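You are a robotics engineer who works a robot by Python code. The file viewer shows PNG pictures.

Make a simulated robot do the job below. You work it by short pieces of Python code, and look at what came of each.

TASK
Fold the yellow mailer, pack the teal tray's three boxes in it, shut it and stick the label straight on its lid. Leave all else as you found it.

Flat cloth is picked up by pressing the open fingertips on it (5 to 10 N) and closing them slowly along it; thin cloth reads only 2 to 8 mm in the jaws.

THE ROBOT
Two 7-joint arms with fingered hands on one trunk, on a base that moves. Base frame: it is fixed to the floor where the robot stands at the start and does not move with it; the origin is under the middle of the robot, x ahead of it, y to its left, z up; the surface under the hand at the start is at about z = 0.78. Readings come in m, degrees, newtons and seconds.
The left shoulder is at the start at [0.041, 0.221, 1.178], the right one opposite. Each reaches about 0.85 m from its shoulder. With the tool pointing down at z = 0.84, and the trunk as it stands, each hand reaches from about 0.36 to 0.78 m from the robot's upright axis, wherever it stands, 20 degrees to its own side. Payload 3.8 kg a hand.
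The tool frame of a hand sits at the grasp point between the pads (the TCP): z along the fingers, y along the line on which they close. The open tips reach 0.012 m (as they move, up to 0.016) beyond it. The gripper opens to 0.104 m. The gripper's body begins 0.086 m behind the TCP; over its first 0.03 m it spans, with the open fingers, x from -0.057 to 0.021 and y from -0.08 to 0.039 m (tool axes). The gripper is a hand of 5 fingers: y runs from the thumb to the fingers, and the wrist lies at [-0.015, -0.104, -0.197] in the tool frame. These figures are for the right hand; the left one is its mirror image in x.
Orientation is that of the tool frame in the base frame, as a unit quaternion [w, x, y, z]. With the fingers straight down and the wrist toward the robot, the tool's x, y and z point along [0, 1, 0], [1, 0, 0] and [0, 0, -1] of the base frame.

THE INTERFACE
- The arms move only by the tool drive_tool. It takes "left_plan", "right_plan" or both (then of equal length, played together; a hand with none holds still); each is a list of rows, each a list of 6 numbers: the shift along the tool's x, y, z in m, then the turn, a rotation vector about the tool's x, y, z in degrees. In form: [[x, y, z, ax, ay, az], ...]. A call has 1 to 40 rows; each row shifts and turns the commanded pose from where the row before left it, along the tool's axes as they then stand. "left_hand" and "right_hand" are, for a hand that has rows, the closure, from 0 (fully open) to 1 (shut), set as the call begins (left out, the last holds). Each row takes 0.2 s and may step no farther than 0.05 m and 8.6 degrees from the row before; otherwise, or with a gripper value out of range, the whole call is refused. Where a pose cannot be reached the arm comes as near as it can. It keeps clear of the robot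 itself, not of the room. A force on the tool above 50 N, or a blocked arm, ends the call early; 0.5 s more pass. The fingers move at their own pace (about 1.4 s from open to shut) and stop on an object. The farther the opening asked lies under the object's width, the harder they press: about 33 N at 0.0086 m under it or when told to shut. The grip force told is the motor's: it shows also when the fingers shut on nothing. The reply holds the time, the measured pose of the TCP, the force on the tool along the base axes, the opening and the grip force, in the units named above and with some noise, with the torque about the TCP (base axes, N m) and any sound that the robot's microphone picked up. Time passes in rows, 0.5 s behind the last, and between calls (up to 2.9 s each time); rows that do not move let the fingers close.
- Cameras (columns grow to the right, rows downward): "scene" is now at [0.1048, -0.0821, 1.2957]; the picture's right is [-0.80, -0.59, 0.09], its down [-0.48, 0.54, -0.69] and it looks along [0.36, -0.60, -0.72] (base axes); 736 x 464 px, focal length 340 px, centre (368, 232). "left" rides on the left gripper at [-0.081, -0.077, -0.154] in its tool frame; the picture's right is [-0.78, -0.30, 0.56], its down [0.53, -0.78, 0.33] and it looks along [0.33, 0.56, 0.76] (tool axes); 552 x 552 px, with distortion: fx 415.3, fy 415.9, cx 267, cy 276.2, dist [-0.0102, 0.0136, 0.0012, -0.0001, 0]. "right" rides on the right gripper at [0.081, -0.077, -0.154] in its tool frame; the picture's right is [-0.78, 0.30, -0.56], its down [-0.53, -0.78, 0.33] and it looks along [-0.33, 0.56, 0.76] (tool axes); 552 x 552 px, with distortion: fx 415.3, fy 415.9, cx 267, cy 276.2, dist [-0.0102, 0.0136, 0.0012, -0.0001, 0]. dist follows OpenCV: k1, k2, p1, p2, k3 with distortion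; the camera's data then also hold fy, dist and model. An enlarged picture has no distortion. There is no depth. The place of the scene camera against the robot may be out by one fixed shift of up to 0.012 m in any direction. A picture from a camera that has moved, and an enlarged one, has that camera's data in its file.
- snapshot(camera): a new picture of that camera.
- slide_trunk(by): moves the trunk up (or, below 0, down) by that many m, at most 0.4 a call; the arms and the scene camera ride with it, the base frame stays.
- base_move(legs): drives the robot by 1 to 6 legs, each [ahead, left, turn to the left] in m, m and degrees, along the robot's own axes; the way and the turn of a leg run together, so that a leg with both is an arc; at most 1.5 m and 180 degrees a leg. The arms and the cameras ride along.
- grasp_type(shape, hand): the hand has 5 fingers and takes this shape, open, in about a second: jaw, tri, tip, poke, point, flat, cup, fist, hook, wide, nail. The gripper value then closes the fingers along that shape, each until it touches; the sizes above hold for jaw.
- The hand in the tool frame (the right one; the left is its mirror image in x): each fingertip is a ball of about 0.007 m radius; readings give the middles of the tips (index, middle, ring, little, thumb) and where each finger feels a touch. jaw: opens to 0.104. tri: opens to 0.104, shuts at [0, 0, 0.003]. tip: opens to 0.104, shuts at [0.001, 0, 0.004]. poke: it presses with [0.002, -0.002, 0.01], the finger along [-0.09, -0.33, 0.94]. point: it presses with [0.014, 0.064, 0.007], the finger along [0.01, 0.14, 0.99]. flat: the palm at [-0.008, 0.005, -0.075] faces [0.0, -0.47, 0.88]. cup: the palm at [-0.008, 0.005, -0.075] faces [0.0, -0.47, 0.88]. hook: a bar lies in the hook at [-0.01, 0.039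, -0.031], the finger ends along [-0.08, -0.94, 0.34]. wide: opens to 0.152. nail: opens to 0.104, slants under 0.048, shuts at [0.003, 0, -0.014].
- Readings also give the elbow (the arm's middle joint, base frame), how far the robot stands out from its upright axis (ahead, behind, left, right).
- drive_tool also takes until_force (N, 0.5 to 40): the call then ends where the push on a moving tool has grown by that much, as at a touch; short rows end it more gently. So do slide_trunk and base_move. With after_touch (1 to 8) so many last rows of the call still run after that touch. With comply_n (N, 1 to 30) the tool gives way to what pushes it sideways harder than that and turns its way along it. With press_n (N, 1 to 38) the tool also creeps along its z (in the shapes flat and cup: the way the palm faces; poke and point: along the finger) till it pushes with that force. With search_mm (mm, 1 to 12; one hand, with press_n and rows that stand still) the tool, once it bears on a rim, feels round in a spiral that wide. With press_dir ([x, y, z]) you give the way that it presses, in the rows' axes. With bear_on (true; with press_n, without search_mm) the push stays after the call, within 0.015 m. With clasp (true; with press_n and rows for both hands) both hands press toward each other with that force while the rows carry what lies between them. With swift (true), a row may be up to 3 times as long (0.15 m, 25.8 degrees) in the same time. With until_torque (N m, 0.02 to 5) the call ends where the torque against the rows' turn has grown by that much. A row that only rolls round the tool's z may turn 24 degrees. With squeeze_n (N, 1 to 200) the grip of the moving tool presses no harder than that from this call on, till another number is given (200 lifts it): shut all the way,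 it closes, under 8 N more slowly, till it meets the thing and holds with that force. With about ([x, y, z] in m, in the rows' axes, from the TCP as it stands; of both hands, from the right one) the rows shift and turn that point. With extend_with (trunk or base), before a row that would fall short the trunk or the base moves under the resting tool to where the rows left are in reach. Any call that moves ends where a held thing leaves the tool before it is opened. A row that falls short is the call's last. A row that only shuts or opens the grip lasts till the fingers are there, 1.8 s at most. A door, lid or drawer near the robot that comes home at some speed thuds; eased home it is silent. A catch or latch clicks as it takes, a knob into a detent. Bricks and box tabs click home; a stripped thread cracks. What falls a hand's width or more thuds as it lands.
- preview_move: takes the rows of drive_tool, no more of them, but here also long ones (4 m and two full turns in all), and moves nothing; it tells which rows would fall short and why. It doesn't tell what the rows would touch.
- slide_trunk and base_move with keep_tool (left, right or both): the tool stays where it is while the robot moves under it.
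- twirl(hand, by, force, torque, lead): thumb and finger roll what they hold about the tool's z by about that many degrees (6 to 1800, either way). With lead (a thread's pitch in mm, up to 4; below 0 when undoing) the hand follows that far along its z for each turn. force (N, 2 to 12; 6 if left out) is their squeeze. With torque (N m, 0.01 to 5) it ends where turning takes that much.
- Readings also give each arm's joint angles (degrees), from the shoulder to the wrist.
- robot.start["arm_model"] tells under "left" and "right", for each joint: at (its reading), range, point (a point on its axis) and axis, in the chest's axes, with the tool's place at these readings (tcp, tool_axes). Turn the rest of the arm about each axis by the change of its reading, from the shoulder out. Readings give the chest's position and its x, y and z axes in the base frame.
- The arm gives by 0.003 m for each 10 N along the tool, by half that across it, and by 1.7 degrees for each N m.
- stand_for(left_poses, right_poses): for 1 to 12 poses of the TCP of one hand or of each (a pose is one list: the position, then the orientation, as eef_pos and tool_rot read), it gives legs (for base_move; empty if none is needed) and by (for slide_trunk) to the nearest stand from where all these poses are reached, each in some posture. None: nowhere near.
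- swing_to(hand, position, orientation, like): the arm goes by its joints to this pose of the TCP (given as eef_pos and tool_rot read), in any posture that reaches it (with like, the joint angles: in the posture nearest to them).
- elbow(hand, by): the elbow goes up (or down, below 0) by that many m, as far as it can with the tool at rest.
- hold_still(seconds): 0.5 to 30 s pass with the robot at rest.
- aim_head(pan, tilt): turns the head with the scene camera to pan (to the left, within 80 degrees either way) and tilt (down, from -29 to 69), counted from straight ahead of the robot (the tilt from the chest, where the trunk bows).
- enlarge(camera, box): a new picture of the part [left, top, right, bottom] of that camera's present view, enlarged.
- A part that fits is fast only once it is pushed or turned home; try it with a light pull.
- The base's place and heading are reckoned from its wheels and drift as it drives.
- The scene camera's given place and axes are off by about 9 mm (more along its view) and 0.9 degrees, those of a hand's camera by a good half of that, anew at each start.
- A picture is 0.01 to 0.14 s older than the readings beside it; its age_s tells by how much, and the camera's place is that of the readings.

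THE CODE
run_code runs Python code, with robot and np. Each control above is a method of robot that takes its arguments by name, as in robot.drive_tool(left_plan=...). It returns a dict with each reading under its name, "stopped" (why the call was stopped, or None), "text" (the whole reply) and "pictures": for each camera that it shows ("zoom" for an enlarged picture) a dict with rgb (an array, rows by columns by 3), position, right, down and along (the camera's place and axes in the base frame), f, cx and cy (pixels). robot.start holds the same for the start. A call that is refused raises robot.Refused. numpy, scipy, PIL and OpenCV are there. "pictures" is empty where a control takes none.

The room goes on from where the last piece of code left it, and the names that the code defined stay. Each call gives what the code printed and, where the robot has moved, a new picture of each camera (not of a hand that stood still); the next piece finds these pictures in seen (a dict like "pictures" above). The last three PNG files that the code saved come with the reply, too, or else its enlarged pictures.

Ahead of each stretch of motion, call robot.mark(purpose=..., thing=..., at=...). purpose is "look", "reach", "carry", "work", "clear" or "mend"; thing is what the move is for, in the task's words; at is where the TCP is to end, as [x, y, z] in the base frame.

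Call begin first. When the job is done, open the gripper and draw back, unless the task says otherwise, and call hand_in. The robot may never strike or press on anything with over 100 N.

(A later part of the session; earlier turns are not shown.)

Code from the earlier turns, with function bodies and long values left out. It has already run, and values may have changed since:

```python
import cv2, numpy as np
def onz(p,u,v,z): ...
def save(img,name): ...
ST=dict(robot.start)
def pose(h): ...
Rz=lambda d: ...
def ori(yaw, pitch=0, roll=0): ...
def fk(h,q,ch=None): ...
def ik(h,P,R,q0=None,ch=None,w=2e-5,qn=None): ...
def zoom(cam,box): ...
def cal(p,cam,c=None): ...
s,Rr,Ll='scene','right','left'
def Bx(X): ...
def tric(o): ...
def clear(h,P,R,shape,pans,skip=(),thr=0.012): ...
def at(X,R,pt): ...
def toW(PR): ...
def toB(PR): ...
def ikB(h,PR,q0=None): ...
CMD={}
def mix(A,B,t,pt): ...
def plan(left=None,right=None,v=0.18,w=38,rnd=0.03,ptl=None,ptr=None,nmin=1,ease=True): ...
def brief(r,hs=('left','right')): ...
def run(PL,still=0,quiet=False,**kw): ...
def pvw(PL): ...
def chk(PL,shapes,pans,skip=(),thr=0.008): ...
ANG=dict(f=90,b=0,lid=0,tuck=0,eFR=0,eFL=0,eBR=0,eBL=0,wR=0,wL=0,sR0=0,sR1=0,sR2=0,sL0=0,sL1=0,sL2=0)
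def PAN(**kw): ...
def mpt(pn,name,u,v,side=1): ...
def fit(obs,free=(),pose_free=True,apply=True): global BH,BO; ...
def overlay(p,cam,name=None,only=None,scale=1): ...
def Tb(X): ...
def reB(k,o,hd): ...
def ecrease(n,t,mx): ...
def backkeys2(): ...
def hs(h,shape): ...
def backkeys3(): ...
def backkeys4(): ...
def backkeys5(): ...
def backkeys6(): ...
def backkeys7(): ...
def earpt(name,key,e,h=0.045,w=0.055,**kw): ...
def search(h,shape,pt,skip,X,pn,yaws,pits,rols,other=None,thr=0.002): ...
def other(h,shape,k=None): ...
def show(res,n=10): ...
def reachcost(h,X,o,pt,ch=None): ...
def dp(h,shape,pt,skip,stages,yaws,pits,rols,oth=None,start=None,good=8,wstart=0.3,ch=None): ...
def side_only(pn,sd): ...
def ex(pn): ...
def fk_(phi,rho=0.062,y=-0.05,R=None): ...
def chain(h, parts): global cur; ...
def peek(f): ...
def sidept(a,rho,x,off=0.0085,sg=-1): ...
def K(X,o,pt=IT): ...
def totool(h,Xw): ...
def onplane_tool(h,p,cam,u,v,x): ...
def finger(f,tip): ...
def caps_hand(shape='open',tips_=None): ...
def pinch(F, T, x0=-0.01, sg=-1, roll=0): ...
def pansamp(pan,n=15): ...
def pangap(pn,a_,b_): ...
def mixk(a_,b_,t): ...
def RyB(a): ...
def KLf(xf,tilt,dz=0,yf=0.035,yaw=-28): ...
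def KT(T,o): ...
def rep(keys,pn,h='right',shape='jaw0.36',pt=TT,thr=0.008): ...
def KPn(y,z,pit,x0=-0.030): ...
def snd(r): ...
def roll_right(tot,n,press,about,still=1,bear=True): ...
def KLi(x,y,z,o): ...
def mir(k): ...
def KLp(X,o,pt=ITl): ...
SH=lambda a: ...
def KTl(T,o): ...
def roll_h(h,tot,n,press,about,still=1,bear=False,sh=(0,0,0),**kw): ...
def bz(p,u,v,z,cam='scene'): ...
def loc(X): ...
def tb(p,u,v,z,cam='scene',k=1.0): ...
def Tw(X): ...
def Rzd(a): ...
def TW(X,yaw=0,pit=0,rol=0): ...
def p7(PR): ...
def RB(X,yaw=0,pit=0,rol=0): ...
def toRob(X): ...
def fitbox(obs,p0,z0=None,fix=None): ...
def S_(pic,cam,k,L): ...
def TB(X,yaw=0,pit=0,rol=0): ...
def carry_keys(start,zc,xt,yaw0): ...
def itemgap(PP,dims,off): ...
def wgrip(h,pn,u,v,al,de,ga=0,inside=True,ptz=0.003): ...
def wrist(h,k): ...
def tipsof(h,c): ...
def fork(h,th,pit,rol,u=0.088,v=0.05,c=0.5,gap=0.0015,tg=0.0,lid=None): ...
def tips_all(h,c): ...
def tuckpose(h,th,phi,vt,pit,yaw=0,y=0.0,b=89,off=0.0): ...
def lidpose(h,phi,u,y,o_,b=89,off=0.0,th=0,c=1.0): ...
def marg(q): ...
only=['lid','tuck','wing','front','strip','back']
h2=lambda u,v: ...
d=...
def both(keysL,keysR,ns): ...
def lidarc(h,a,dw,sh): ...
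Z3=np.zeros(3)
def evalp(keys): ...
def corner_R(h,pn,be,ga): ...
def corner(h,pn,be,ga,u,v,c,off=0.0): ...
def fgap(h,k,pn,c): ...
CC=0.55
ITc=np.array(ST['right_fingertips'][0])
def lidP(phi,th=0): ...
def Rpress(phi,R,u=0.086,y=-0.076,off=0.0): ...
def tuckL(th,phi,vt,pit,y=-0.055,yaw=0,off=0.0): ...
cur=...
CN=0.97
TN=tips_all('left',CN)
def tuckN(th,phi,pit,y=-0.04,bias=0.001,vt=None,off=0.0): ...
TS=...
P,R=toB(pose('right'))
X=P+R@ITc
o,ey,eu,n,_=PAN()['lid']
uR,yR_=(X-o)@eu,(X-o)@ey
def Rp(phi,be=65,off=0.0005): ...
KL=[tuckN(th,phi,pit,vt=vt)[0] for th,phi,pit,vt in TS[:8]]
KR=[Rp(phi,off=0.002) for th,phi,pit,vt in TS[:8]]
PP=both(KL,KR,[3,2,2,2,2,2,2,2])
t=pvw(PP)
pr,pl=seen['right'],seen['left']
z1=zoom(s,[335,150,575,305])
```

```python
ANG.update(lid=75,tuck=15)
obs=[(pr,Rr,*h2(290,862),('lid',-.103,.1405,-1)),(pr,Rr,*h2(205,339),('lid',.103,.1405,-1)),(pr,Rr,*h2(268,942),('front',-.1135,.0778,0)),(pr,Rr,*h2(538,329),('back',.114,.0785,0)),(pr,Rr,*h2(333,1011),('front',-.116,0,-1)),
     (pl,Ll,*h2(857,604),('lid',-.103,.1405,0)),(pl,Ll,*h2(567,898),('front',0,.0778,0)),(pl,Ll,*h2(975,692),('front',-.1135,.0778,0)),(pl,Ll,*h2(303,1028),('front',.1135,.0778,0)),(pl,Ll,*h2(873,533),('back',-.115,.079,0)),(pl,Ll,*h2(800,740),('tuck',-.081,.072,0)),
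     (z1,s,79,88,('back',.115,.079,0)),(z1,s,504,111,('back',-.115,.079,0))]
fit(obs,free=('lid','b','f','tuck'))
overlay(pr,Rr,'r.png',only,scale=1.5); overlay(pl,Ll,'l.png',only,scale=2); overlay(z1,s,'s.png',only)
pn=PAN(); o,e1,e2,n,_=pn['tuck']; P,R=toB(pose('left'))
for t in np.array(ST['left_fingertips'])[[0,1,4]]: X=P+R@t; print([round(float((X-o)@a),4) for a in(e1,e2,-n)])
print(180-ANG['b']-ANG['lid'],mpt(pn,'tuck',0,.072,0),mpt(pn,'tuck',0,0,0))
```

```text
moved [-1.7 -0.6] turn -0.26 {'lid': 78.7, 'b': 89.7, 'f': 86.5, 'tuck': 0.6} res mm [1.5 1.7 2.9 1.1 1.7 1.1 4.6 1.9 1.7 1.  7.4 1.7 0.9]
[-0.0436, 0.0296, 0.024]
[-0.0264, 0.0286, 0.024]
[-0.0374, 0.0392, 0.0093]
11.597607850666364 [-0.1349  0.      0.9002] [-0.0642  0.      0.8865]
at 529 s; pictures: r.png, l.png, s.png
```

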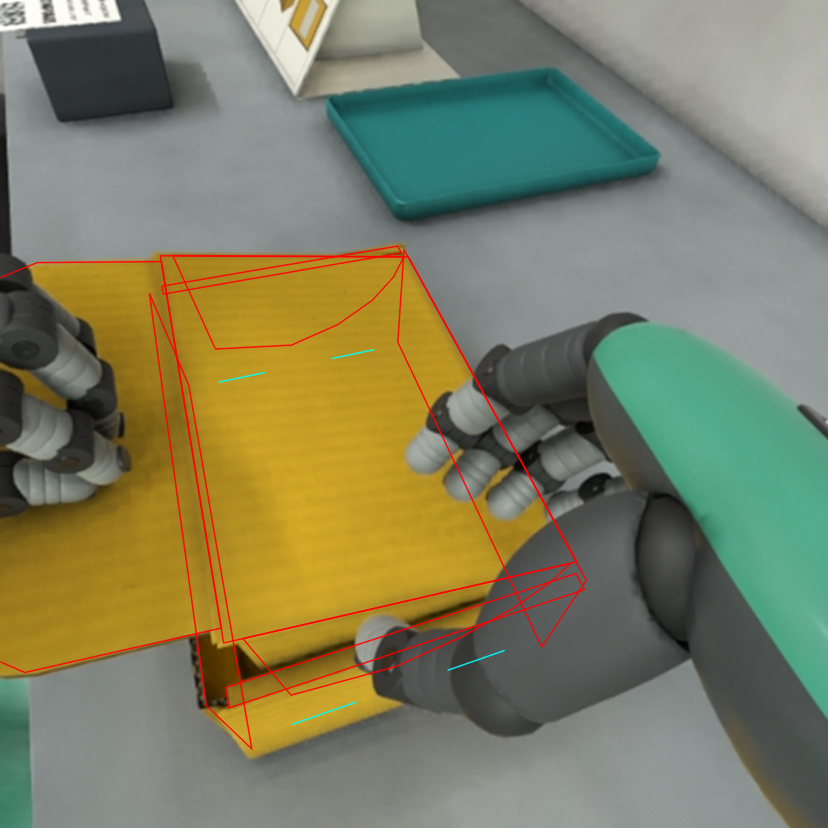

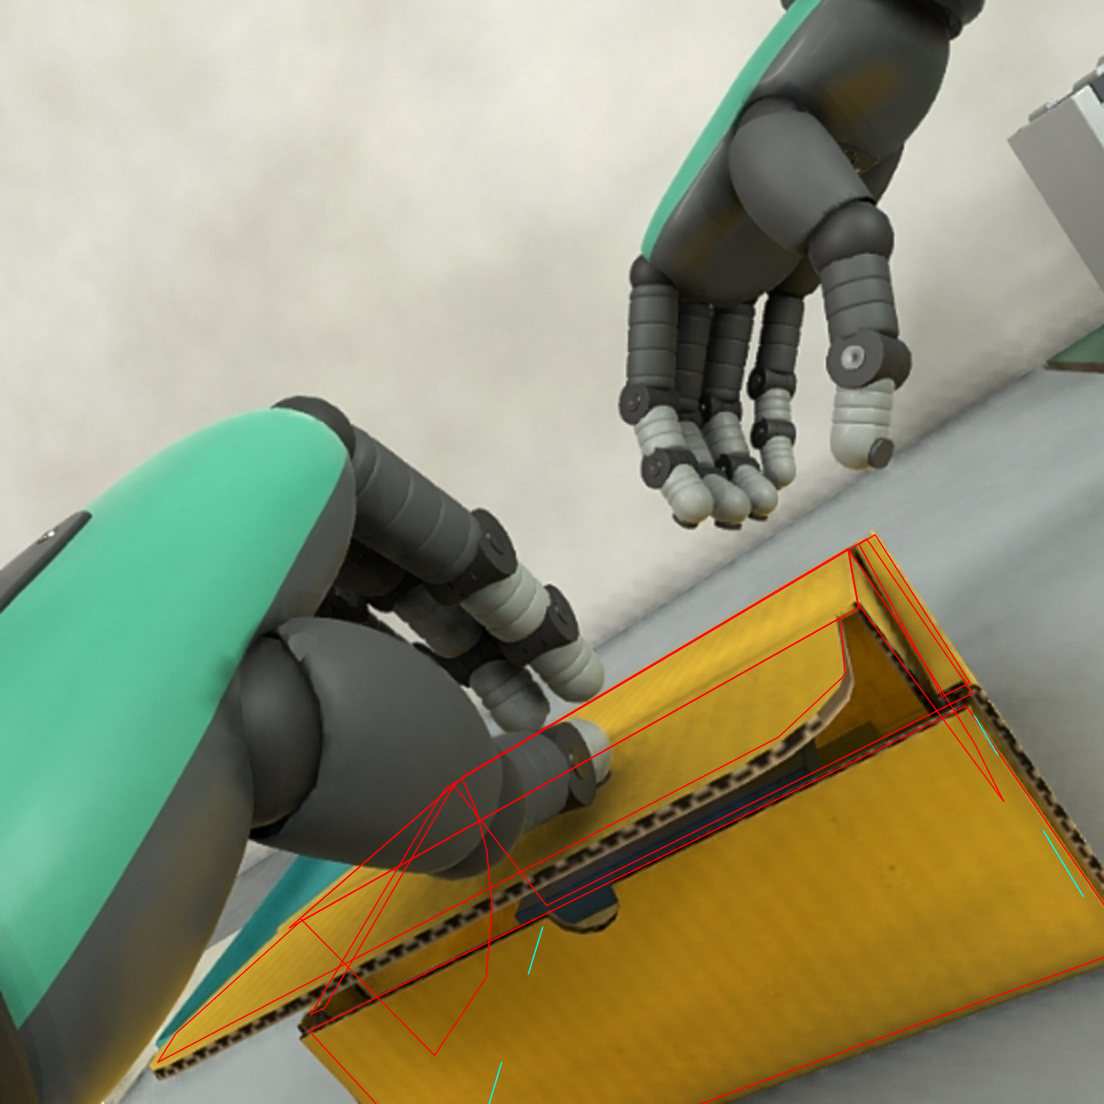

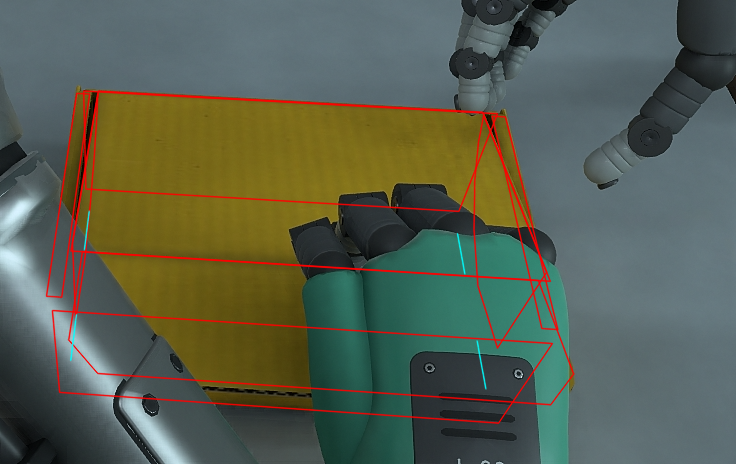

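```python
def ray(p,cam,u,v):
    q=cal(p,cam); X=onz(q,u,v,0.5); o=np.array(q['position']); return Bx(o),(Bx(X)-Bx(o))/np.linalg.norm(X-o)
def yline(ob):
    A=[];b=[]
    for p,c,u,v in ob:
        o,d=ray(p,c,u,v); n=np.array([-d[2],d[0]]); n/=np.linalg.norm(n); A.append(n); b.append(n@o[[0,2]])
    x=np.linalg.lstsq(np.array(A),np.array(b),rcond=None)[0]; return x.round(4),((np.array(A)@x-b)*1000).round(1)
E=yline([(pl,Ll,*h2(400,953)),(pl,Ll,*h2(600,848)),(pl,Ll,*h2(760,765)),(z1,s,240,391),(z1,s,300,395)]); print('edge',E)
Hh=yline([(pl,Ll,*h2(857,604)),(pl,Ll,*h2(280,930)),(pr,Rr,*h2(288,858)),(pr,Rr,*h2(206,341)),(z1,s,120,252),(z1,s,280,262)]); print('crease',Hh)
d=E[0]-Hh[0]; print(np.linalg.norm(d),np.degrees(np.arctan2(d[1],-d[0])))
print('wall top',yline([(pl,Ll,*h2(400,983)),(pl,Ll,*h2(800,785)),(pr,Rr,*h2(268,940)),(pr,Rr,*h2(257,860))]))
print('back hinge',yline([(pl,Ll,*h2(700,634)),(pr,Rr,*h2(580,415)),(z1,s,300,101)]))
for t in np.array(ST['left_fingertips'])[[0,1,4]]: print((P+R@t).round(4))
```

```text
Traceback (most recent call last):
  File "code271", line 8, in <module>
    E=yline([(pl,Ll,*h2(400,953)),(pl,Ll,*h2(600,848)),(pl,Ll,*h2(760,765)),(z1,s,240,391),(z1,s,300,395)]); print('edge',E)
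  File "code271", line 6, in yline
    o,d=ray(p,c,u,v); n=np.array([-d[2],d[0]]); n/=np.linalg.norm(n); A.append(n); b.append(n@o[[0,2]])
        ~~~^^^^^^^^^
  File "code271", line 2, in ray
    q=cal(p,cam); X=onz(q,u,v,0.5); o=np.array(q['position']); return Bx(o),(Bx(X)-Bx(o))/np.linalg.norm(X-o)
                    ~~~^^^^^^^^^^^
  File "code2", line 15, in onz
    d=ray(p,u,v); o=np.array(p['position'])
TypeError: ray() missing 1 required positional argument: 'v'
at 529 s; pictures: none, as the robot has not moved
```

```python
import linecache,re
defs=[]
for nm in sorted([k for k in linecache.cache if re.fullmatch(r'code\d+',k)],key=lambda k:int(k[4:])):
    src=''.join(linecache.getlines(nm))
    for m in re.finditer(r'^def ray\(p,u,v.*?(?=^\S)',src,re.S|re.M): defs.append((nm,m.group(0)))
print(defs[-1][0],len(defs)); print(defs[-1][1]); exec(defs[-1][1])
def rayB(p,cam,u,v):
    q=cal(p,cam); X=onz(q,u,v,0.5); o=np.array(q['position']); return Bx(o),(Bx(X)-Bx(o))/np.linalg.norm(X-o)
def yline(ob):
    A=[];b=[]
    for p_,c,u,v in ob:
        o,d=rayB(p_,c,u,v); n=np.array([-d[2],d[0]]); n/=np.linalg.norm(n); A.append(n); b.append(n@o[[0,2]])
    x=np.linalg.lstsq(np.array(A),np.array(b),rcond=None)[0]; return x.round(4),((np.array(A)@x-b)*1000).round(1)
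E=yline([(pl,Ll,*h2(400,953)),(pl,Ll,*h2(600,848)),(pl,Ll,*h2(760,765)),(z1,s,240,391),(z1,s,300,395)]); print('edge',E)
Hh=yline([(pl,Ll,*h2(857,604)),(pl,Ll,*h2(280,930)),(pr,Rr,*h2(288,858)),(pr,Rr,*h2(206,341)),(z1,s,120,252),(z1,s,280,262)]); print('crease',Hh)
d=E[0]-Hh[0]; print(np.linalg.norm(d),np.degrees(np.arctan2(d[1],-d[0])))
print('wall top',yline([(pl,Ll,*h2(400,983)),(pl,Ll,*h2(800,785)),(pr,Rr,*h2(268,940)),(pr,Rr,*h2(257,860))]))
print('back hinge',yline([(pl,Ll,*h2(700,634)),(pr,Rr,*h2(580,415)),(z1,s,300,101)]))
P,R=toB(pose('left'))
for t in np.array(ST['left_fingertips'])[[0,1,4]]: print((P+R@t).round(4))
```

```text
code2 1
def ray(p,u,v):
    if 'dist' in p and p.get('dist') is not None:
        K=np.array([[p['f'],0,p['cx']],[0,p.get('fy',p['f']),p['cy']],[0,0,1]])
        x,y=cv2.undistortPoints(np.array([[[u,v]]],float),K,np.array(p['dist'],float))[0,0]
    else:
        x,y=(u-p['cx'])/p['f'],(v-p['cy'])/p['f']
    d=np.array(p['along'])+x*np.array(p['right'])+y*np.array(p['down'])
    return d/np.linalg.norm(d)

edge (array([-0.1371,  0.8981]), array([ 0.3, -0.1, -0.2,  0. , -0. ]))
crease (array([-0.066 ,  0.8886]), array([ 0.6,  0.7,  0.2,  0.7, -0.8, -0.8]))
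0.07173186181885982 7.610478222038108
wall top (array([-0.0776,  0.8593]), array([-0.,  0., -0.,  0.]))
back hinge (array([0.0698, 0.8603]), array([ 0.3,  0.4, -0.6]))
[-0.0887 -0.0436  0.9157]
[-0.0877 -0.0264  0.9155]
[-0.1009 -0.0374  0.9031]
at 529 s; pictures: none, as the robot has not moved
```

```python
HB=np.array([0.0698,0.8595]); LL=0.1388; TL=0.0717
print(np.linalg.norm(Hh[0]-HB),np.degrees(np.arctan2((Hh[0]-HB)[1],-(Hh[0]-HB)[0])))
ANG.update(b=91.0,lid=77,tuck=4.5); BB=91.0
def tfr(phi,th):
    c=HB+LL*np.array([-np.cos(np.radians(phi)),np.sin(np.radians(phi))]); e=np.radians(phi-th)
    return np.array([c[0],0,c[1]]),np.array([-np.cos(e),0,np.sin(e)]),np.array([np.sin(e),0,np.cos(e)])   # crease, axis, outer normal
CN=0.93; TN=tips_all('left',CN); TN['i3']=TN['i3']+[0,-0.0005,0]
def Lk(phi,th,pit,mode,v=None,y=-0.0436,dx=0.0,bias=0.0005):
    c,a,n=tfr(phi,th); R=ori(0,pit,0); d=R@(TN['t3']-TN['i3']); ta,tn=d@a,0.0087+d@n
    if mode=='thumb': return at(c+v*a+0.0098*n+[dx,y+0.006,0],R,TN['t3']),round(tn,4)
    if v is None: v=TL+np.sqrt(max(0.008**2-max(abs(tn)-0.0015,0)**2,0))-ta-bias
    return at(c+v*a+0.0087*n+[dx,y,0],R,TN['i3']),(round(v,4),round(tn,4))
P1=[(9,5,47,'thumb',.052),(4,8,46,'thumb',.062),(1.5,14,45,'thumb',.064),(2,24,45,'thumb',.066),(3,36,45,'f',.063)]
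P2=[(4,38,45,'f',None),(10,44,46,'f',None),(18,53,47,'f',None),(26,62,49,'f',None),(33,72,52,'f',None),(37,82,56,'f',None),(38,95,58,'f',.054),(36,106,58,'f',.052),(32,112,58,'f',.048),(27,112,58,'f',.040)]
for x in P1+P2:
    k,inf=Lk(*x); c,a,n=tfr(*x[:2]); pn=lidP(x[0],x[1]); print(x[:3],inf,k[0].round(4),(c+TL*a).round(4)[[0,2]],clear('left',*k,'jaw0.93',{a_:b_ for a_,b_ in pn.items() if a_!='tuck'},thr=0.012))
CMD.clear()
print(pvw({'left':[toW(Lk(*x)[0]) for x in P1+P2]}))
for o_ in [(90,12,0),(90,20,-5),(90,12,8)]:
    kB=at([HB[0]+0.0015+0.0072+0.001,-0.008,0.850],ori(*o_),ITc); print(o_,ikB('right',kB),(kB[0]+kB[1]@tipsof('right',CC)).round(4),clear('right',*kB,'jaw0.55',lidP(38,95),thr=0.008))
```

```text
0.1388828643137806 12.094757077012064
(9, 5, 47) -0.007 [-0.112  -0.0376  0.9045] [-0.1388  0.8862] {}
(4, 8, 46) -0.0044 [-0.1245 -0.0376  0.8844] [-0.1402  0.8642] {}
(1.5, 14, 45) -0.0013 [-0.1267 -0.0376  0.8685] [-0.139   0.8476] {}
(2, 24, 45) 0.002 [-0.127  -0.0376  0.8584] [-0.1354  0.8375] {}
(3, 36, 45) (0.063, np.float64(0.0061)) [-0.1363 -0.0376  0.8354] [-0.1289  0.8277] {}
(4, 38, 45) (np.float64(0.0558), np.float64(0.0065)) [-0.1297 -0.0376  0.8408] [-0.1281  0.8291] {}
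(10, 44, 46) (np.float64(0.0561), np.float64(0.0061)) [-0.1281 -0.0376  0.8549] [-0.1263  0.8435] {}
(18, 53, 47) (np.float64(0.0561), np.float64(0.0061)) [-0.1229 -0.0376  0.8726] [-0.1209  0.8613] {}
(26, 62, 49) (np.float64(0.0564), np.float64(0.0057)) [-0.1153 -0.0376  0.8892] [-0.113   0.8782] {}
(33, 72, 52) (np.float64(0.0564), np.float64(0.0057)) [-0.1052 -0.0376  0.9008] [-0.1023  0.89  ] {}
(37, 82, 56) (np.float64(0.0558), np.float64(0.0065)) [-0.0956 -0.0376  0.9036] [-0.0918  0.8923] {}
(38, 95, 58) (0.054, np.float64(0.0103)) [-0.085  -0.0376  0.8979] [-0.0786  0.8848] {}
(36, 106, 58) (0.052, np.float64(0.0151)) [-0.0771 -0.0376  0.8887] [-0.067   0.8737] {'t3-front': 11}
(32, 112, 58) (0.048, np.float64(0.0186)) [-0.0735 -0.0376  0.8808] [-0.0604  0.8624] {'t3-front': 3}
(27, 112, 58) (0.04, np.float64(0.0203)) [-0.0747 -0.0376  0.877 ] [-0.0601  0.8511] {'t3-front': -1, 'm2-lid': 11}
15 rows: left hand would fall short: row 5 (row 5: joint 2, 6 at its end (1 is at the shoulder); short by 0.009 m and 0.0 degrees; another posture of the arm reaches the last pose; with extend_with the robot looks for a place from which the rows are in reach)
(90, 12, 0) (array([ 58.,  29., -34.,  68.,  90., -83., -68.]), np.float64(0.0), np.float64(0.0)) [ 0.0861 -0.0696  0.8387] {'i3-back': 1, 'i2-back': 2, 'i3-lid': 2, 'i2-lid': 2, 't2-back': 5, 't2-lid': 5, 't3-back': 6, 't3-lid': 7}
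(90, 20, -5) (array([ 51.,  30., -28.,  72.,  94., -78., -74.]), np.float64(0.0), np.float64(0.0)) [ 0.0859 -0.0676  0.8308] {'i3-back': 1, 'i2-back': 1, 'i3-lid': 1, 'i2-lid': 1, 't2-back': 2, 't2-lid': 2, 't1-back': 3, 't1-lid': 3, 't3-back': 4}
(90, 12, 8) (array([ 64.,  25., -35.,  56.,  91., -90., -69.]), np.float64(0.0), np.float64(0.0)) [ 0.0863 -0.0694  0.8378] {'i3-back': 1, 'i3-lid': 2, 'i2-lid': 3, 'i2-back': 4, 't3-back': 6, 't2-back': 8}
at 529 s; pictures: scene
```

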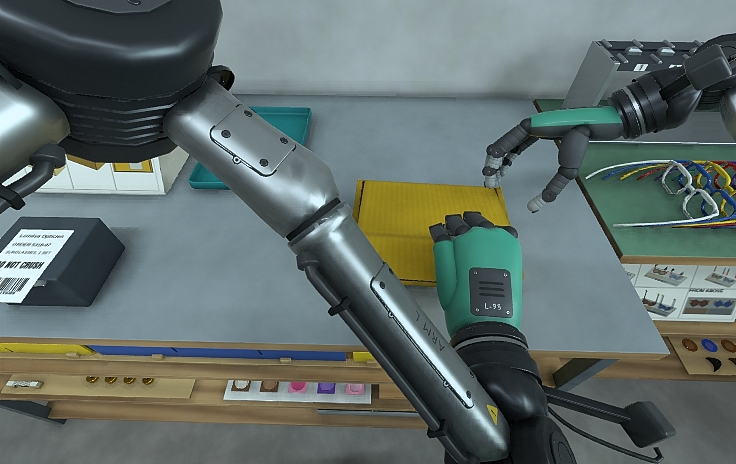

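```python
Pw,Rw=pose('left'); q=np.array(ST['left_joint angles'],float)
for i in range(9):
    qn=q+np.array([-10,0,4,0,-8,0,-6.]); q,e,ea=ik('left',Pw,Rw,q,None,2e-4,qn); q,e,ea=ik('left',Pw,Rw,q)
    print(q.round(0).astype(int).tolist(),round(e*1000,1),Bx(fk('left',q)[2][3]).round(3))
q=np.array([42,2,-85,112,-49,-98,71.])
for x in P1[::2]+P2[::3]:
    q,e,_=ikB('left',Lk(*x)[0],q); print(x[:2],q.astype(int).tolist(),e,Bx(fk('left',q)[2][3]).round(3),wrist('left',Lk(*x)[0]).round(3))
print(Bx(np.r_[ST['robot x, y, heading'][:2],0]),[ (k,ST[k]) for k in ST if 'stands' in k])
```

```text
[117, -18, -125, 117, 29, -112, 142] 0.0 [-0.194  0.184  1.194]
[117, -18, -125, 117, 29, -112, 142] 0.0 [-0.194  0.184  1.194]
[117, -18, -125, 117, 29, -112, 142] 0.0 [-0.194  0.184  1.194]
[117, -18, -125, 117, 29, -112, 142] 0.0 [-0.194  0.184  1.194]
[117, -18, -125, 117, 29, -112, 142] 0.0 [-0.194  0.184  1.194]
[117, -18, -125, 117, 29, -112, 142] 0.0 [-0.194  0.184  1.194]
[117, -18, -125, 117, 29, -112, 142] 0.0 [-0.194  0.184  1.194]
[117, -18, -125, 117, 29, -112, 142] 0.0 [-0.194  0.184  1.194]
[117, -18, -125, 117, 29, -112, 142] 0.0 [-0.194  0.184  1.194]
(9, 5) [41, 7, -88, 118, -52, -98, 72] 0.0 [-0.309  0.297  0.879] [-0.327 -0.023  0.963]
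(1.5, 14) [39, 8, -91, 116, -53, -98, 75] 0.0 [-0.319  0.302  0.873] [-0.34  -0.023  0.934]
(3, 36) [37, 9, -94, 112, -56, -97, 80] 0.0 [-0.33   0.306  0.867] [-0.349 -0.023  0.901]
(4, 38) [37, 9, -93, 113, -55, -97, 80] 0.0 [-0.329  0.306  0.868] [-0.343 -0.023  0.907]
(26, 62) [41, 8, -91, 116, -55, -97, 75] 0.0 [-0.31   0.302  0.878] [-0.332 -0.023  0.94 ]
(38, 95) [44, 8, -92, 111, -60, -94, 81] 0.0 [-0.298  0.303  0.886] [-0.307 -0.023  0.914]
(27, 112) [44, 9, -92, 107, -61, -92, 84] 0.0 [-0.298  0.308  0.886] [-0.297 -0.023  0.893]
[-0.505  0.058  0.   ] [('stands out', [0.584, 0.358, 0.332, 0.498])]
at 529 s; pictures: none, as the robot has not moved
```

```python
for yy in (-0.025,-0.006,0.015):
    ys=list(np.linspace(-0.0436,yy,4)[1:])+[yy]*12
    print(yy,pvw({'left':[toW(Lk(*x,y=y_)[0]) for x,y_ in zip(P1+P2,ys)]}))
    kB=at([HB[0]+0.0015+0.0072+0.001,yy+0.038,0.850],ori(90,15,0),ITc); print(ikB('right',kB))
```

```text
-0.025 15 rows: left hand would fall short: row 11 (row 11: joint 2, 6 at its end (1 is at the shoulder); short by 0.006 m and 3.0 degrees; another posture of the arm reaches the last pose; with extend_with the robot looks for a place from which the rows are in reach)
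(array([ 57.,  27., -33.,  68.,  91., -81., -69.]), np.float64(0.0), np.float64(0.0))
-0.006 15 rows: left hand would fall short: row 11 (row 11: joint 2, 6 at its end (1 is at the shoulder); short by 0.006 m and 3.0 degrees; another posture of the arm reaches the last pose; with extend_with the robot looks for a place from which the rows are in reach)
(array([ 58.,  25., -35.,  68.,  90., -80., -67.]), np.float64(0.0), np.float64(0.0))
0.015 15 rows: every row is in reach
(array([ 59.,  23., -36.,  67.,  89., -79., -66.]), np.float64(0.0), np.float64(0.0))
at 529 s; pictures: scene
```

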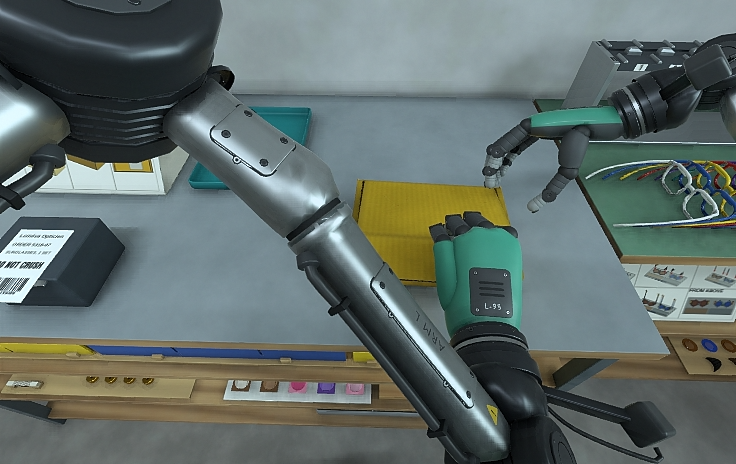

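```python
P2=[(4,38,45,'f',None),(10,44,45,'f',None),(18,53,46,'f',None),(26,62,47,'f',None),(33,72,49,'f',None),(37,82,51,'f',None),(38,95,53,'f',.054),(36,106,54,'f',.052),(32,112,54,'f',.048),(27,112,54,'f',.040)]
for yy in (-0.006,0.0,0.008):
    ys=list(np.linspace(-0.0436,yy,4)[1:])+[yy]*12
    t=pvw({'left':[toW(Lk(*x,y=y_)[0]) for x,y_ in zip(P1+P2,ys)]}); print(yy,t[:90])
    if 'every row' in t: break
YY=yy
kB=at([HB[0]+0.0015+0.0072+0.002,YY+0.036,0.850],ori(93,15,3),ITc)
PRk=toB(pose('right'))
PB=plan(right=[(kB[0]+[0.004,-0.02,0.045],mix(PRk,kB,0.8,Z3)[1]),(kB[0]+[0.005,0,0.008],kB[1]),kB],v=0.14,rnd=0.015)
print(pvw(PB),chk(PB,{'left':'jaw0.97','right':'jaw0.55'},PAN(),thr=0.008),(kB[0]+kB[1]@tipsof('right',CC)).round(4))
```

```text
-0.006 15 rows: every row is in reach
9 rows: every row is in reach near: {'r:i3-back': (2, 8), 'r:i3-lid': (3, 8), 'r:i2-back': (3, 8), 'r:i2-lid': (3, 8)} gap: (94, 'i3', 't3', 0) [ 0.0904 -0.0304  0.8352]
at 529 s; pictures: scene
```

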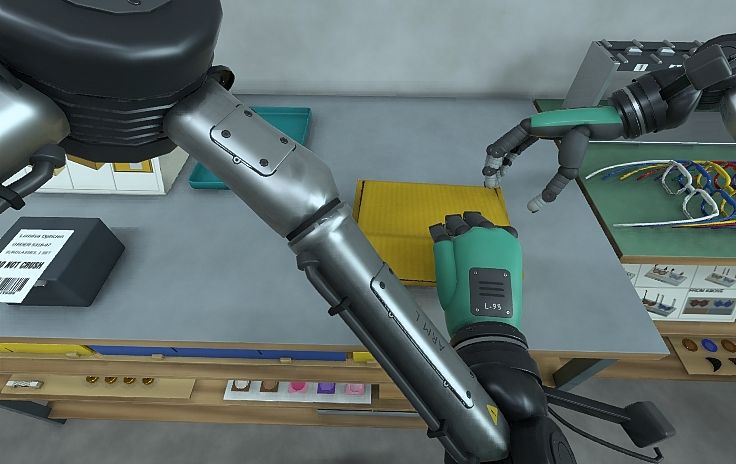

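```python
kB=at([HB[0]+0.0015+0.0072+0.002,YY+0.036,0.850],ori(87,15,3),ITc)
PB=plan(right=[(kB[0]+[0.004,-0.02,0.045],mix(PRk,kB,0.8,Z3)[1]),(kB[0]+[0.005,0,0.008],kB[1]),kB],v=0.14,rnd=0.015)
c_=chk(PB,{'left':'jaw0.97','right':'jaw0.55'},PAN(),thr=0.008); print(c_)
assert '(-' not in c_
robot.mark(purpose='reach',thing='mailer back wall',at=toW(kB)[0].tolist())
r=run(PB)
ys=list(np.linspace(-0.0436,YY,4)[1:])+[YY]*2
KL=[Lk(*x,y=y_)[0] for x,y_ in zip(P1,ys)]
a=toB(cur('left')); pl_=[]
for k,n in zip(KL[:4],[2,2,2,2]): pl_+=[toW(mix(a,k,t,Z3)) for t in np.linspace(0,1,n+1)[1:]]; a=k
robot.mark(purpose='work',thing='mailer tuck flap',at=toW(KL[-1])[0].tolist())
r=run({'left':pl_},left_hand=CN,until_force=8); brief(r,['right'])
```

```text
near: {'r:i3-back': (2, 8), 'r:i3-lid': (3, 8), 'r:t2-back': (3, 8), 'r:i2-lid': (3, 8), 'r:t3-back': (4, 8), 'r:t2-lid': (4, 8), 'r:i2-back': (4, 8), 'r:t3-lid': (6, 8)} gap: (93, 'i3', 't3', 0)
t=531.2 stop=None
 r tcp[ 0.0867 -0.0009  0.8456] idx[0.0818 0.0311 0.8503] thb[ 0.0856 -0.0306  0.8348] F[-0.6 -0.4 -0.5] w=0.0470 g=0.1 q=[58, 25, -34, 66, 90, -80, -65]
  >left_touch: [-, -, -, -, [-0.0032, -0.0172, 0.0043]]
  >right joints allow a turn about the tool's z of: [220.0, -40.0]
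t=534.8 stop=None
 l tcp[-0.1296  0.0008  0.8603] idx[-0.1192 -0.0049  0.8646] thb[-0.1367  0.0029  0.8491] F[-1.9 -0.5  2.6] w=0.0072 g=0.2 q=[111, -19, -133, 121, 27, -116, 150]
  >left_touch: [-, -, -, -, [-0.0022, -0.0159, 0.0122]]
  >left joints allow a turn about the tool's z of: [80.0, -10.0]
t=534.8 stop=None
 r tcp[ 0.0863 -0.0007  0.8457] idx[0.0815 0.0312 0.8504] thb[ 0.0851 -0.0304  0.8349] F[-0.4 -0.9  0.1] w=0.0470 g=0.1 q=[58, 25, -34, 66, 90, -80, -65]
  >left_touch: [-, -, -, -, [-0.0022, -0.0159, 0.0122]]
  >left joints allow a turn about the tool's z of: [80.0, -10.0]
at 535 s; pictures: scene, right, left
```

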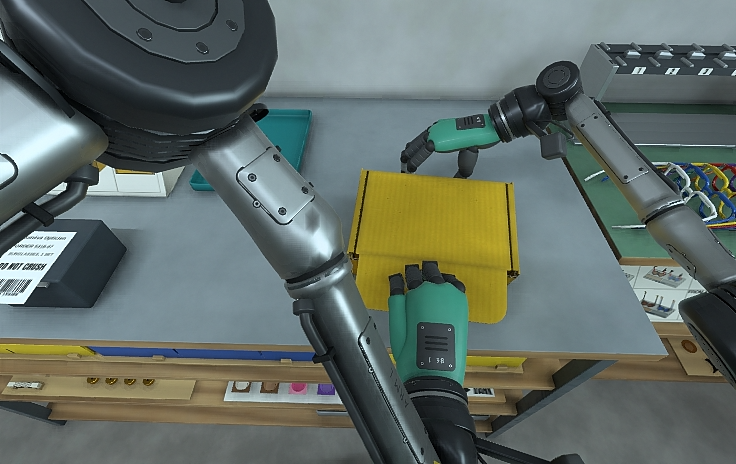

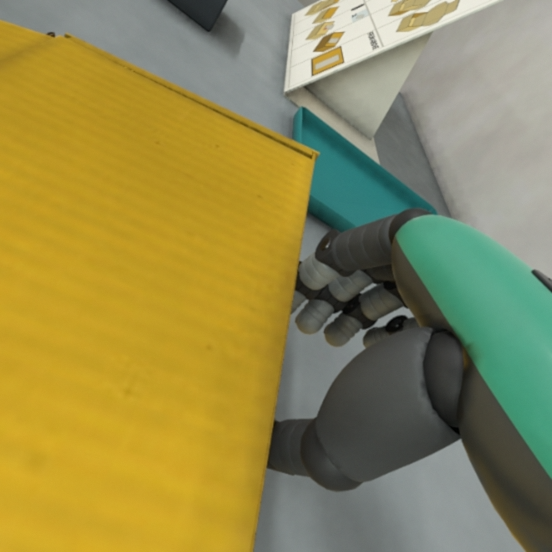

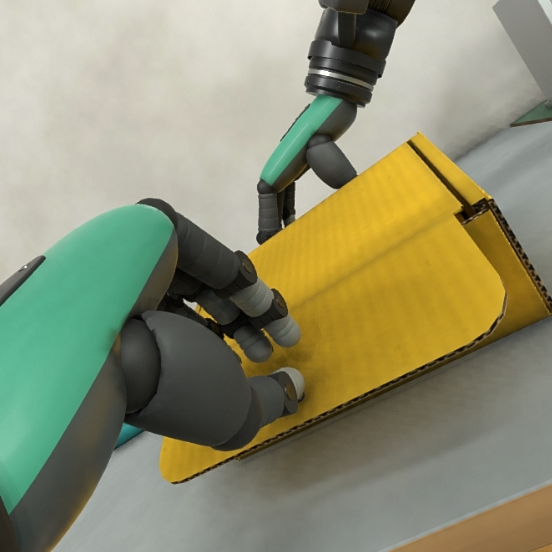

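```python
pr,pl=seen['right'],seen['left']; z1=zoom(s,[335,140,565,335]); save(z1['rgb'],'s.png')
save(cv2.resize(pr['rgb'],None,fx=2,fy=2,interpolation=cv2.INTER_CUBIC),'r.png'); save(cv2.resize(pl['rgb'],None,fx=2,fy=2,interpolation=cv2.INTER_CUBIC),'l.png')
```

```text
at 535 s; pictures: s.png, r.png, l.png
```

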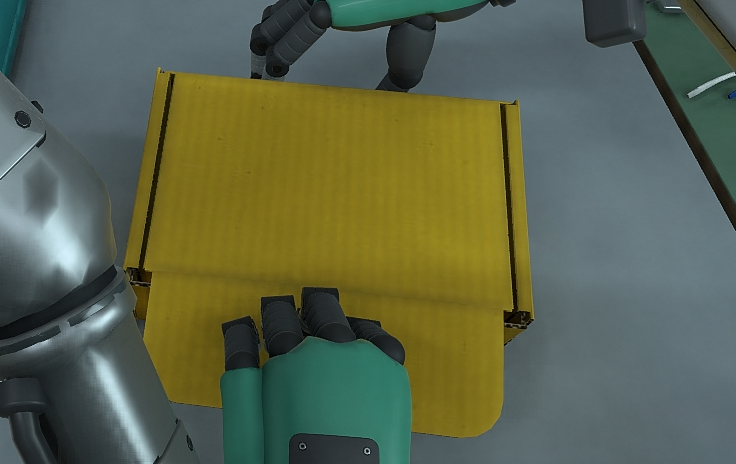

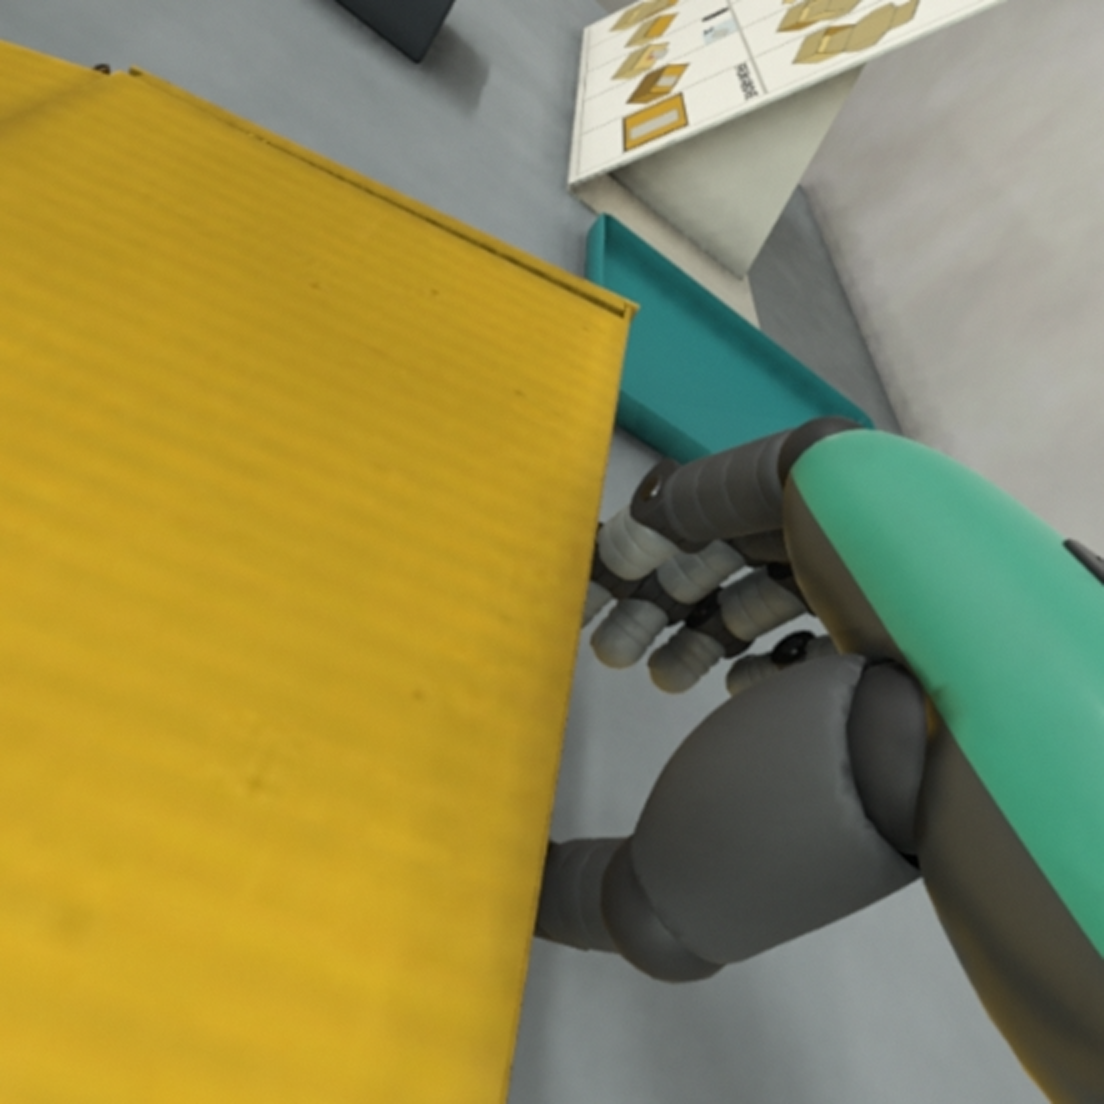

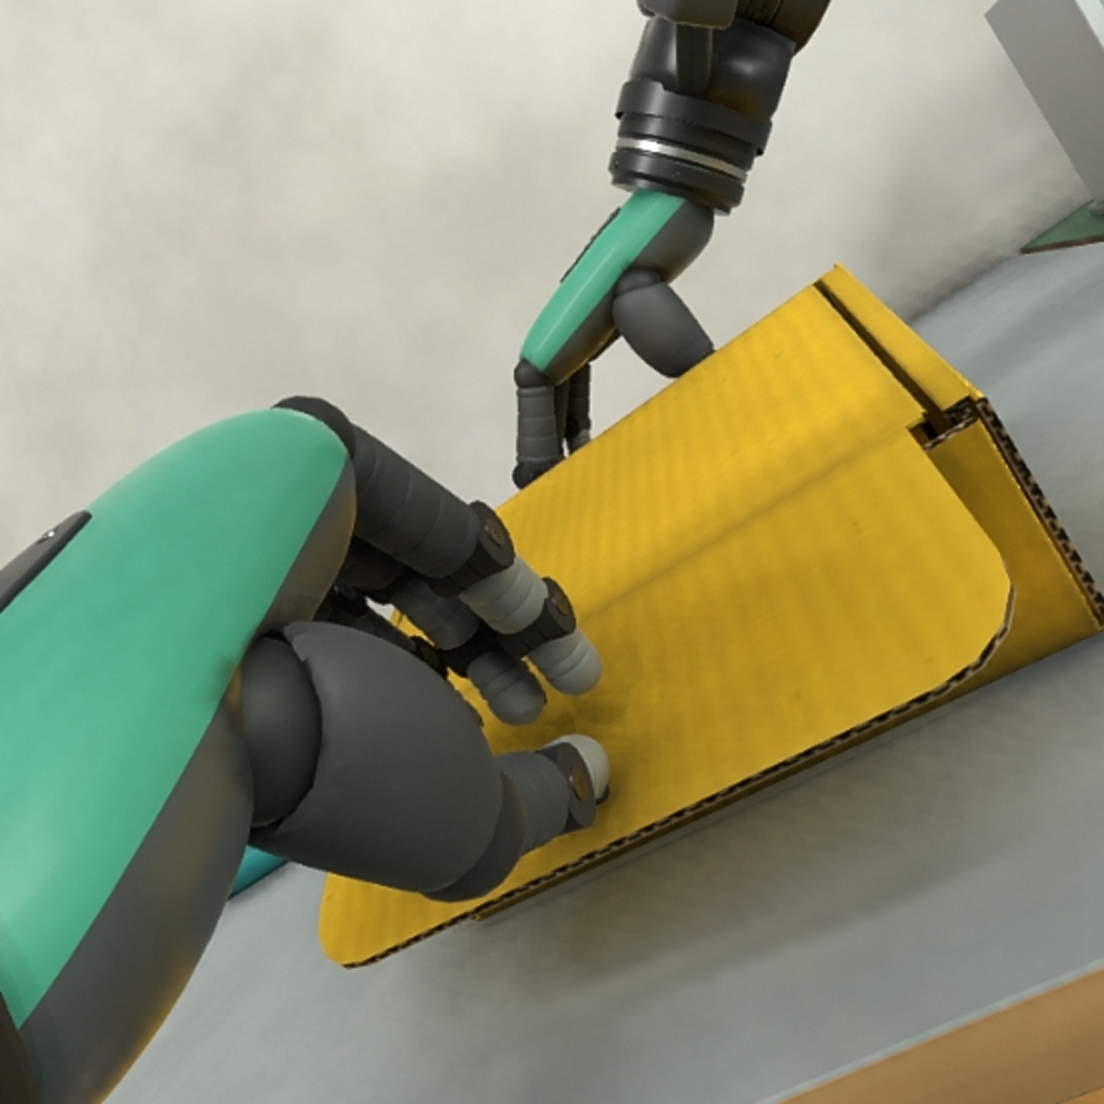

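```python
T=lambda ob:(lambda r_:(Bx(r_[0]).round(4),round(float(max(r_[1]))*1000,1)))(tric(ob))
print('back L',T([(pr,Rr,*h2(636,306)),(z1,s,160,68)]))
print('back R',T([(pl,Ll,*h2(837,264)),(z1,s,517,101)]))
print('front R top',T([(pl,Ll,*h2(982,401)),(z1,s,529,323)]))
print('crease R',T([(pl,Ll,*h2(908,429)),(z1,s,504,310)]))
print('crease L',T([(pr,Rr,*h2(112,74)),(z1,s,152,270)]))
print('edge',yline([(pl,Ll,*h2(640,834)),(z1,s,330,422)]))
print('front R bottom',T([(pl,Ll,*h2(1100,630)),(z1,s,500,348)]))
P,R=toB(pose('left'))
for t in np.array(ST['left_fingertips'])[[0,1,4]]: print((P+R@t).round(4))
```

```text
back L (array([0.0661, 0.1061, 0.8922]), 0.0)
back R (array([ 0.0543, -0.1209,  0.8906]), 0.2)
front R top (array([-0.0901, -0.1122,  0.8569]), 0.9)
crease R (array([-0.0847, -0.0976,  0.8596]), 0.3)
crease L (array([-0.074 ,  0.0986,  0.8615]), 0.6)
edge (array([-0.1457,  0.8319]), array([-0.,  0.]))
front R bottom (array([-0.0616, -0.1176,  0.7793]), 6.9)
[-0.1192 -0.0049  0.8646]
[-0.1188  0.0118  0.8652]
[-0.1367  0.0029  0.8491]
at 535 s; pictures: none, as the robot has not moved
```

```python
CMD.clear()
PLk=toB(pose('left')); PRk=toB(pose('right'))
kR1=(PRk[0]+[0.018,0,0.004],PRk[1]); kR2=at([0.101,0.038,0.882],ori(89,20,3),ITc)
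kL1=(PLk[0]+[0.004,-0.0005,0.001],PLk[1]); kL2=(PLk[0]+[0.023,-0.003,0.004],Rz(-2)@PLk[1])
PP=both([kL1,kL2],[kR1,kR2],[2,6]); t=pvw(PP); print(t)
robot.mark(purpose='mend',thing='mailer',at=toW(kL2)[0].tolist())
if 'every row' in t: r=run(PP,still=2)
```

```text
8 rows: every row is in reach
t=537.3 stop=None
 l tcp[-0.1065 -0.002   0.8635] idx[-0.0962 -0.008   0.8677] thb[-0.1107 -0.0013  0.8534] F[-2.6 -0.   3.8] w=0.0044 g=0.0 q=[106, -10, -130, 121, 15, -113, 139]
 r tcp[0.1067 0.0057 0.8738] idx[0.1006 0.037  0.8812] thb[ 0.1067 -0.023   0.8605] F[0.2 0.2 0.3] w=0.0470 g=0.1 q=[64, 21, -33, 56, 93, -84, -70]
  >left_mean force: [-2.09, 1.14, 4.09]
  >left_touch: [-, -, -, -, [-0.0029, -0.0149, 0.0127]]
  >right_mean force: [0.34, 0.11, 0.46]
  >left joints allow a turn about the tool's z of: [190.0, -30.0]
  >right joints allow a turn about the tool's z of: [210.0, -20.0]
at 537 s; pictures: scene, right, left
```

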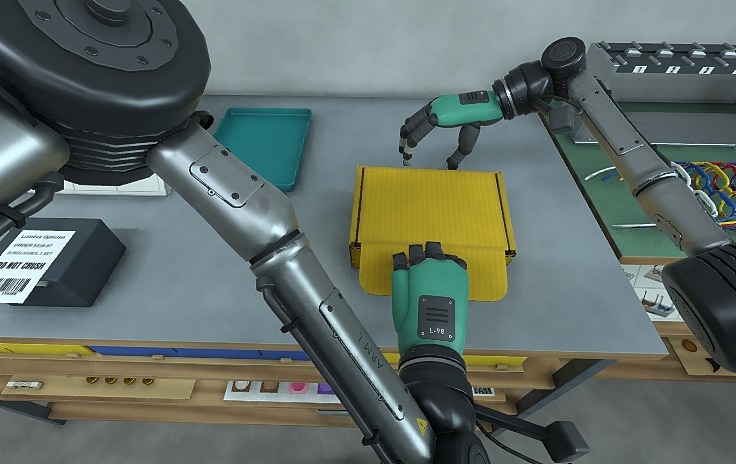

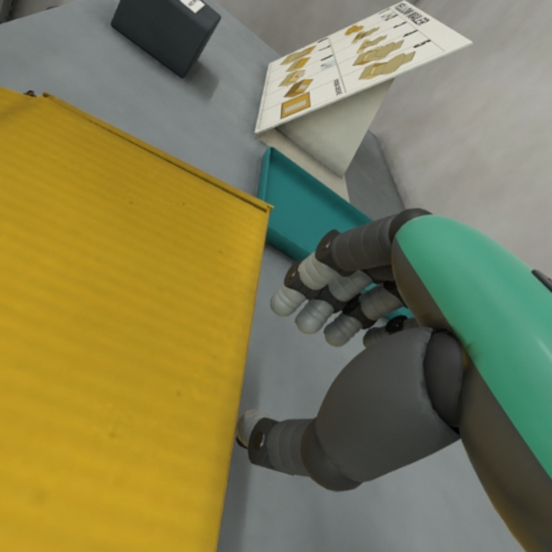

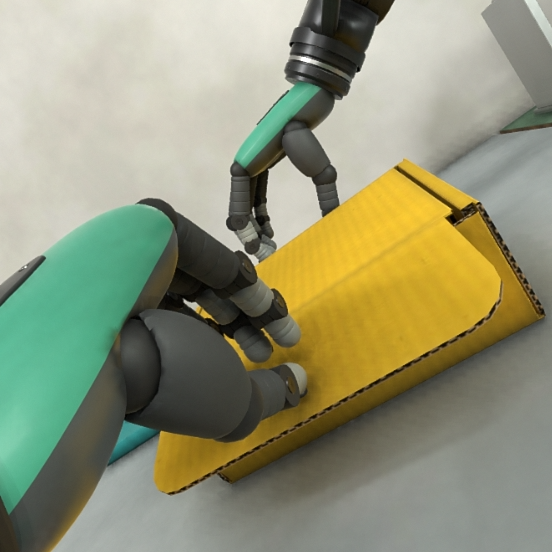

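```python
pr,pl=seen['right'],seen['left']; z1=zoom(s,[335,135,565,320]); save(z1['rgb'],'s.png')
save(cv2.resize(pr['rgb'],None,fx=2,fy=2,interpolation=cv2.INTER_CUBIC),'r.png'); save(cv2.resize(pl['rgb'],None,fx=2,fy=2,interpolation=cv2.INTER_CUBIC),'l.png'); print(ST['left_fingertips'])
```

```text
[[-0.0057, 0.0104, 0.0044], [0.011, 0.0112, 0.0042], [0.0274, 0.0109, 0.001], [0.0418, 0.0128, -0.0117], [0.0006, -0.0101, 0.0042]]
at 537 s; pictures: s.png, r.png, l.png
```

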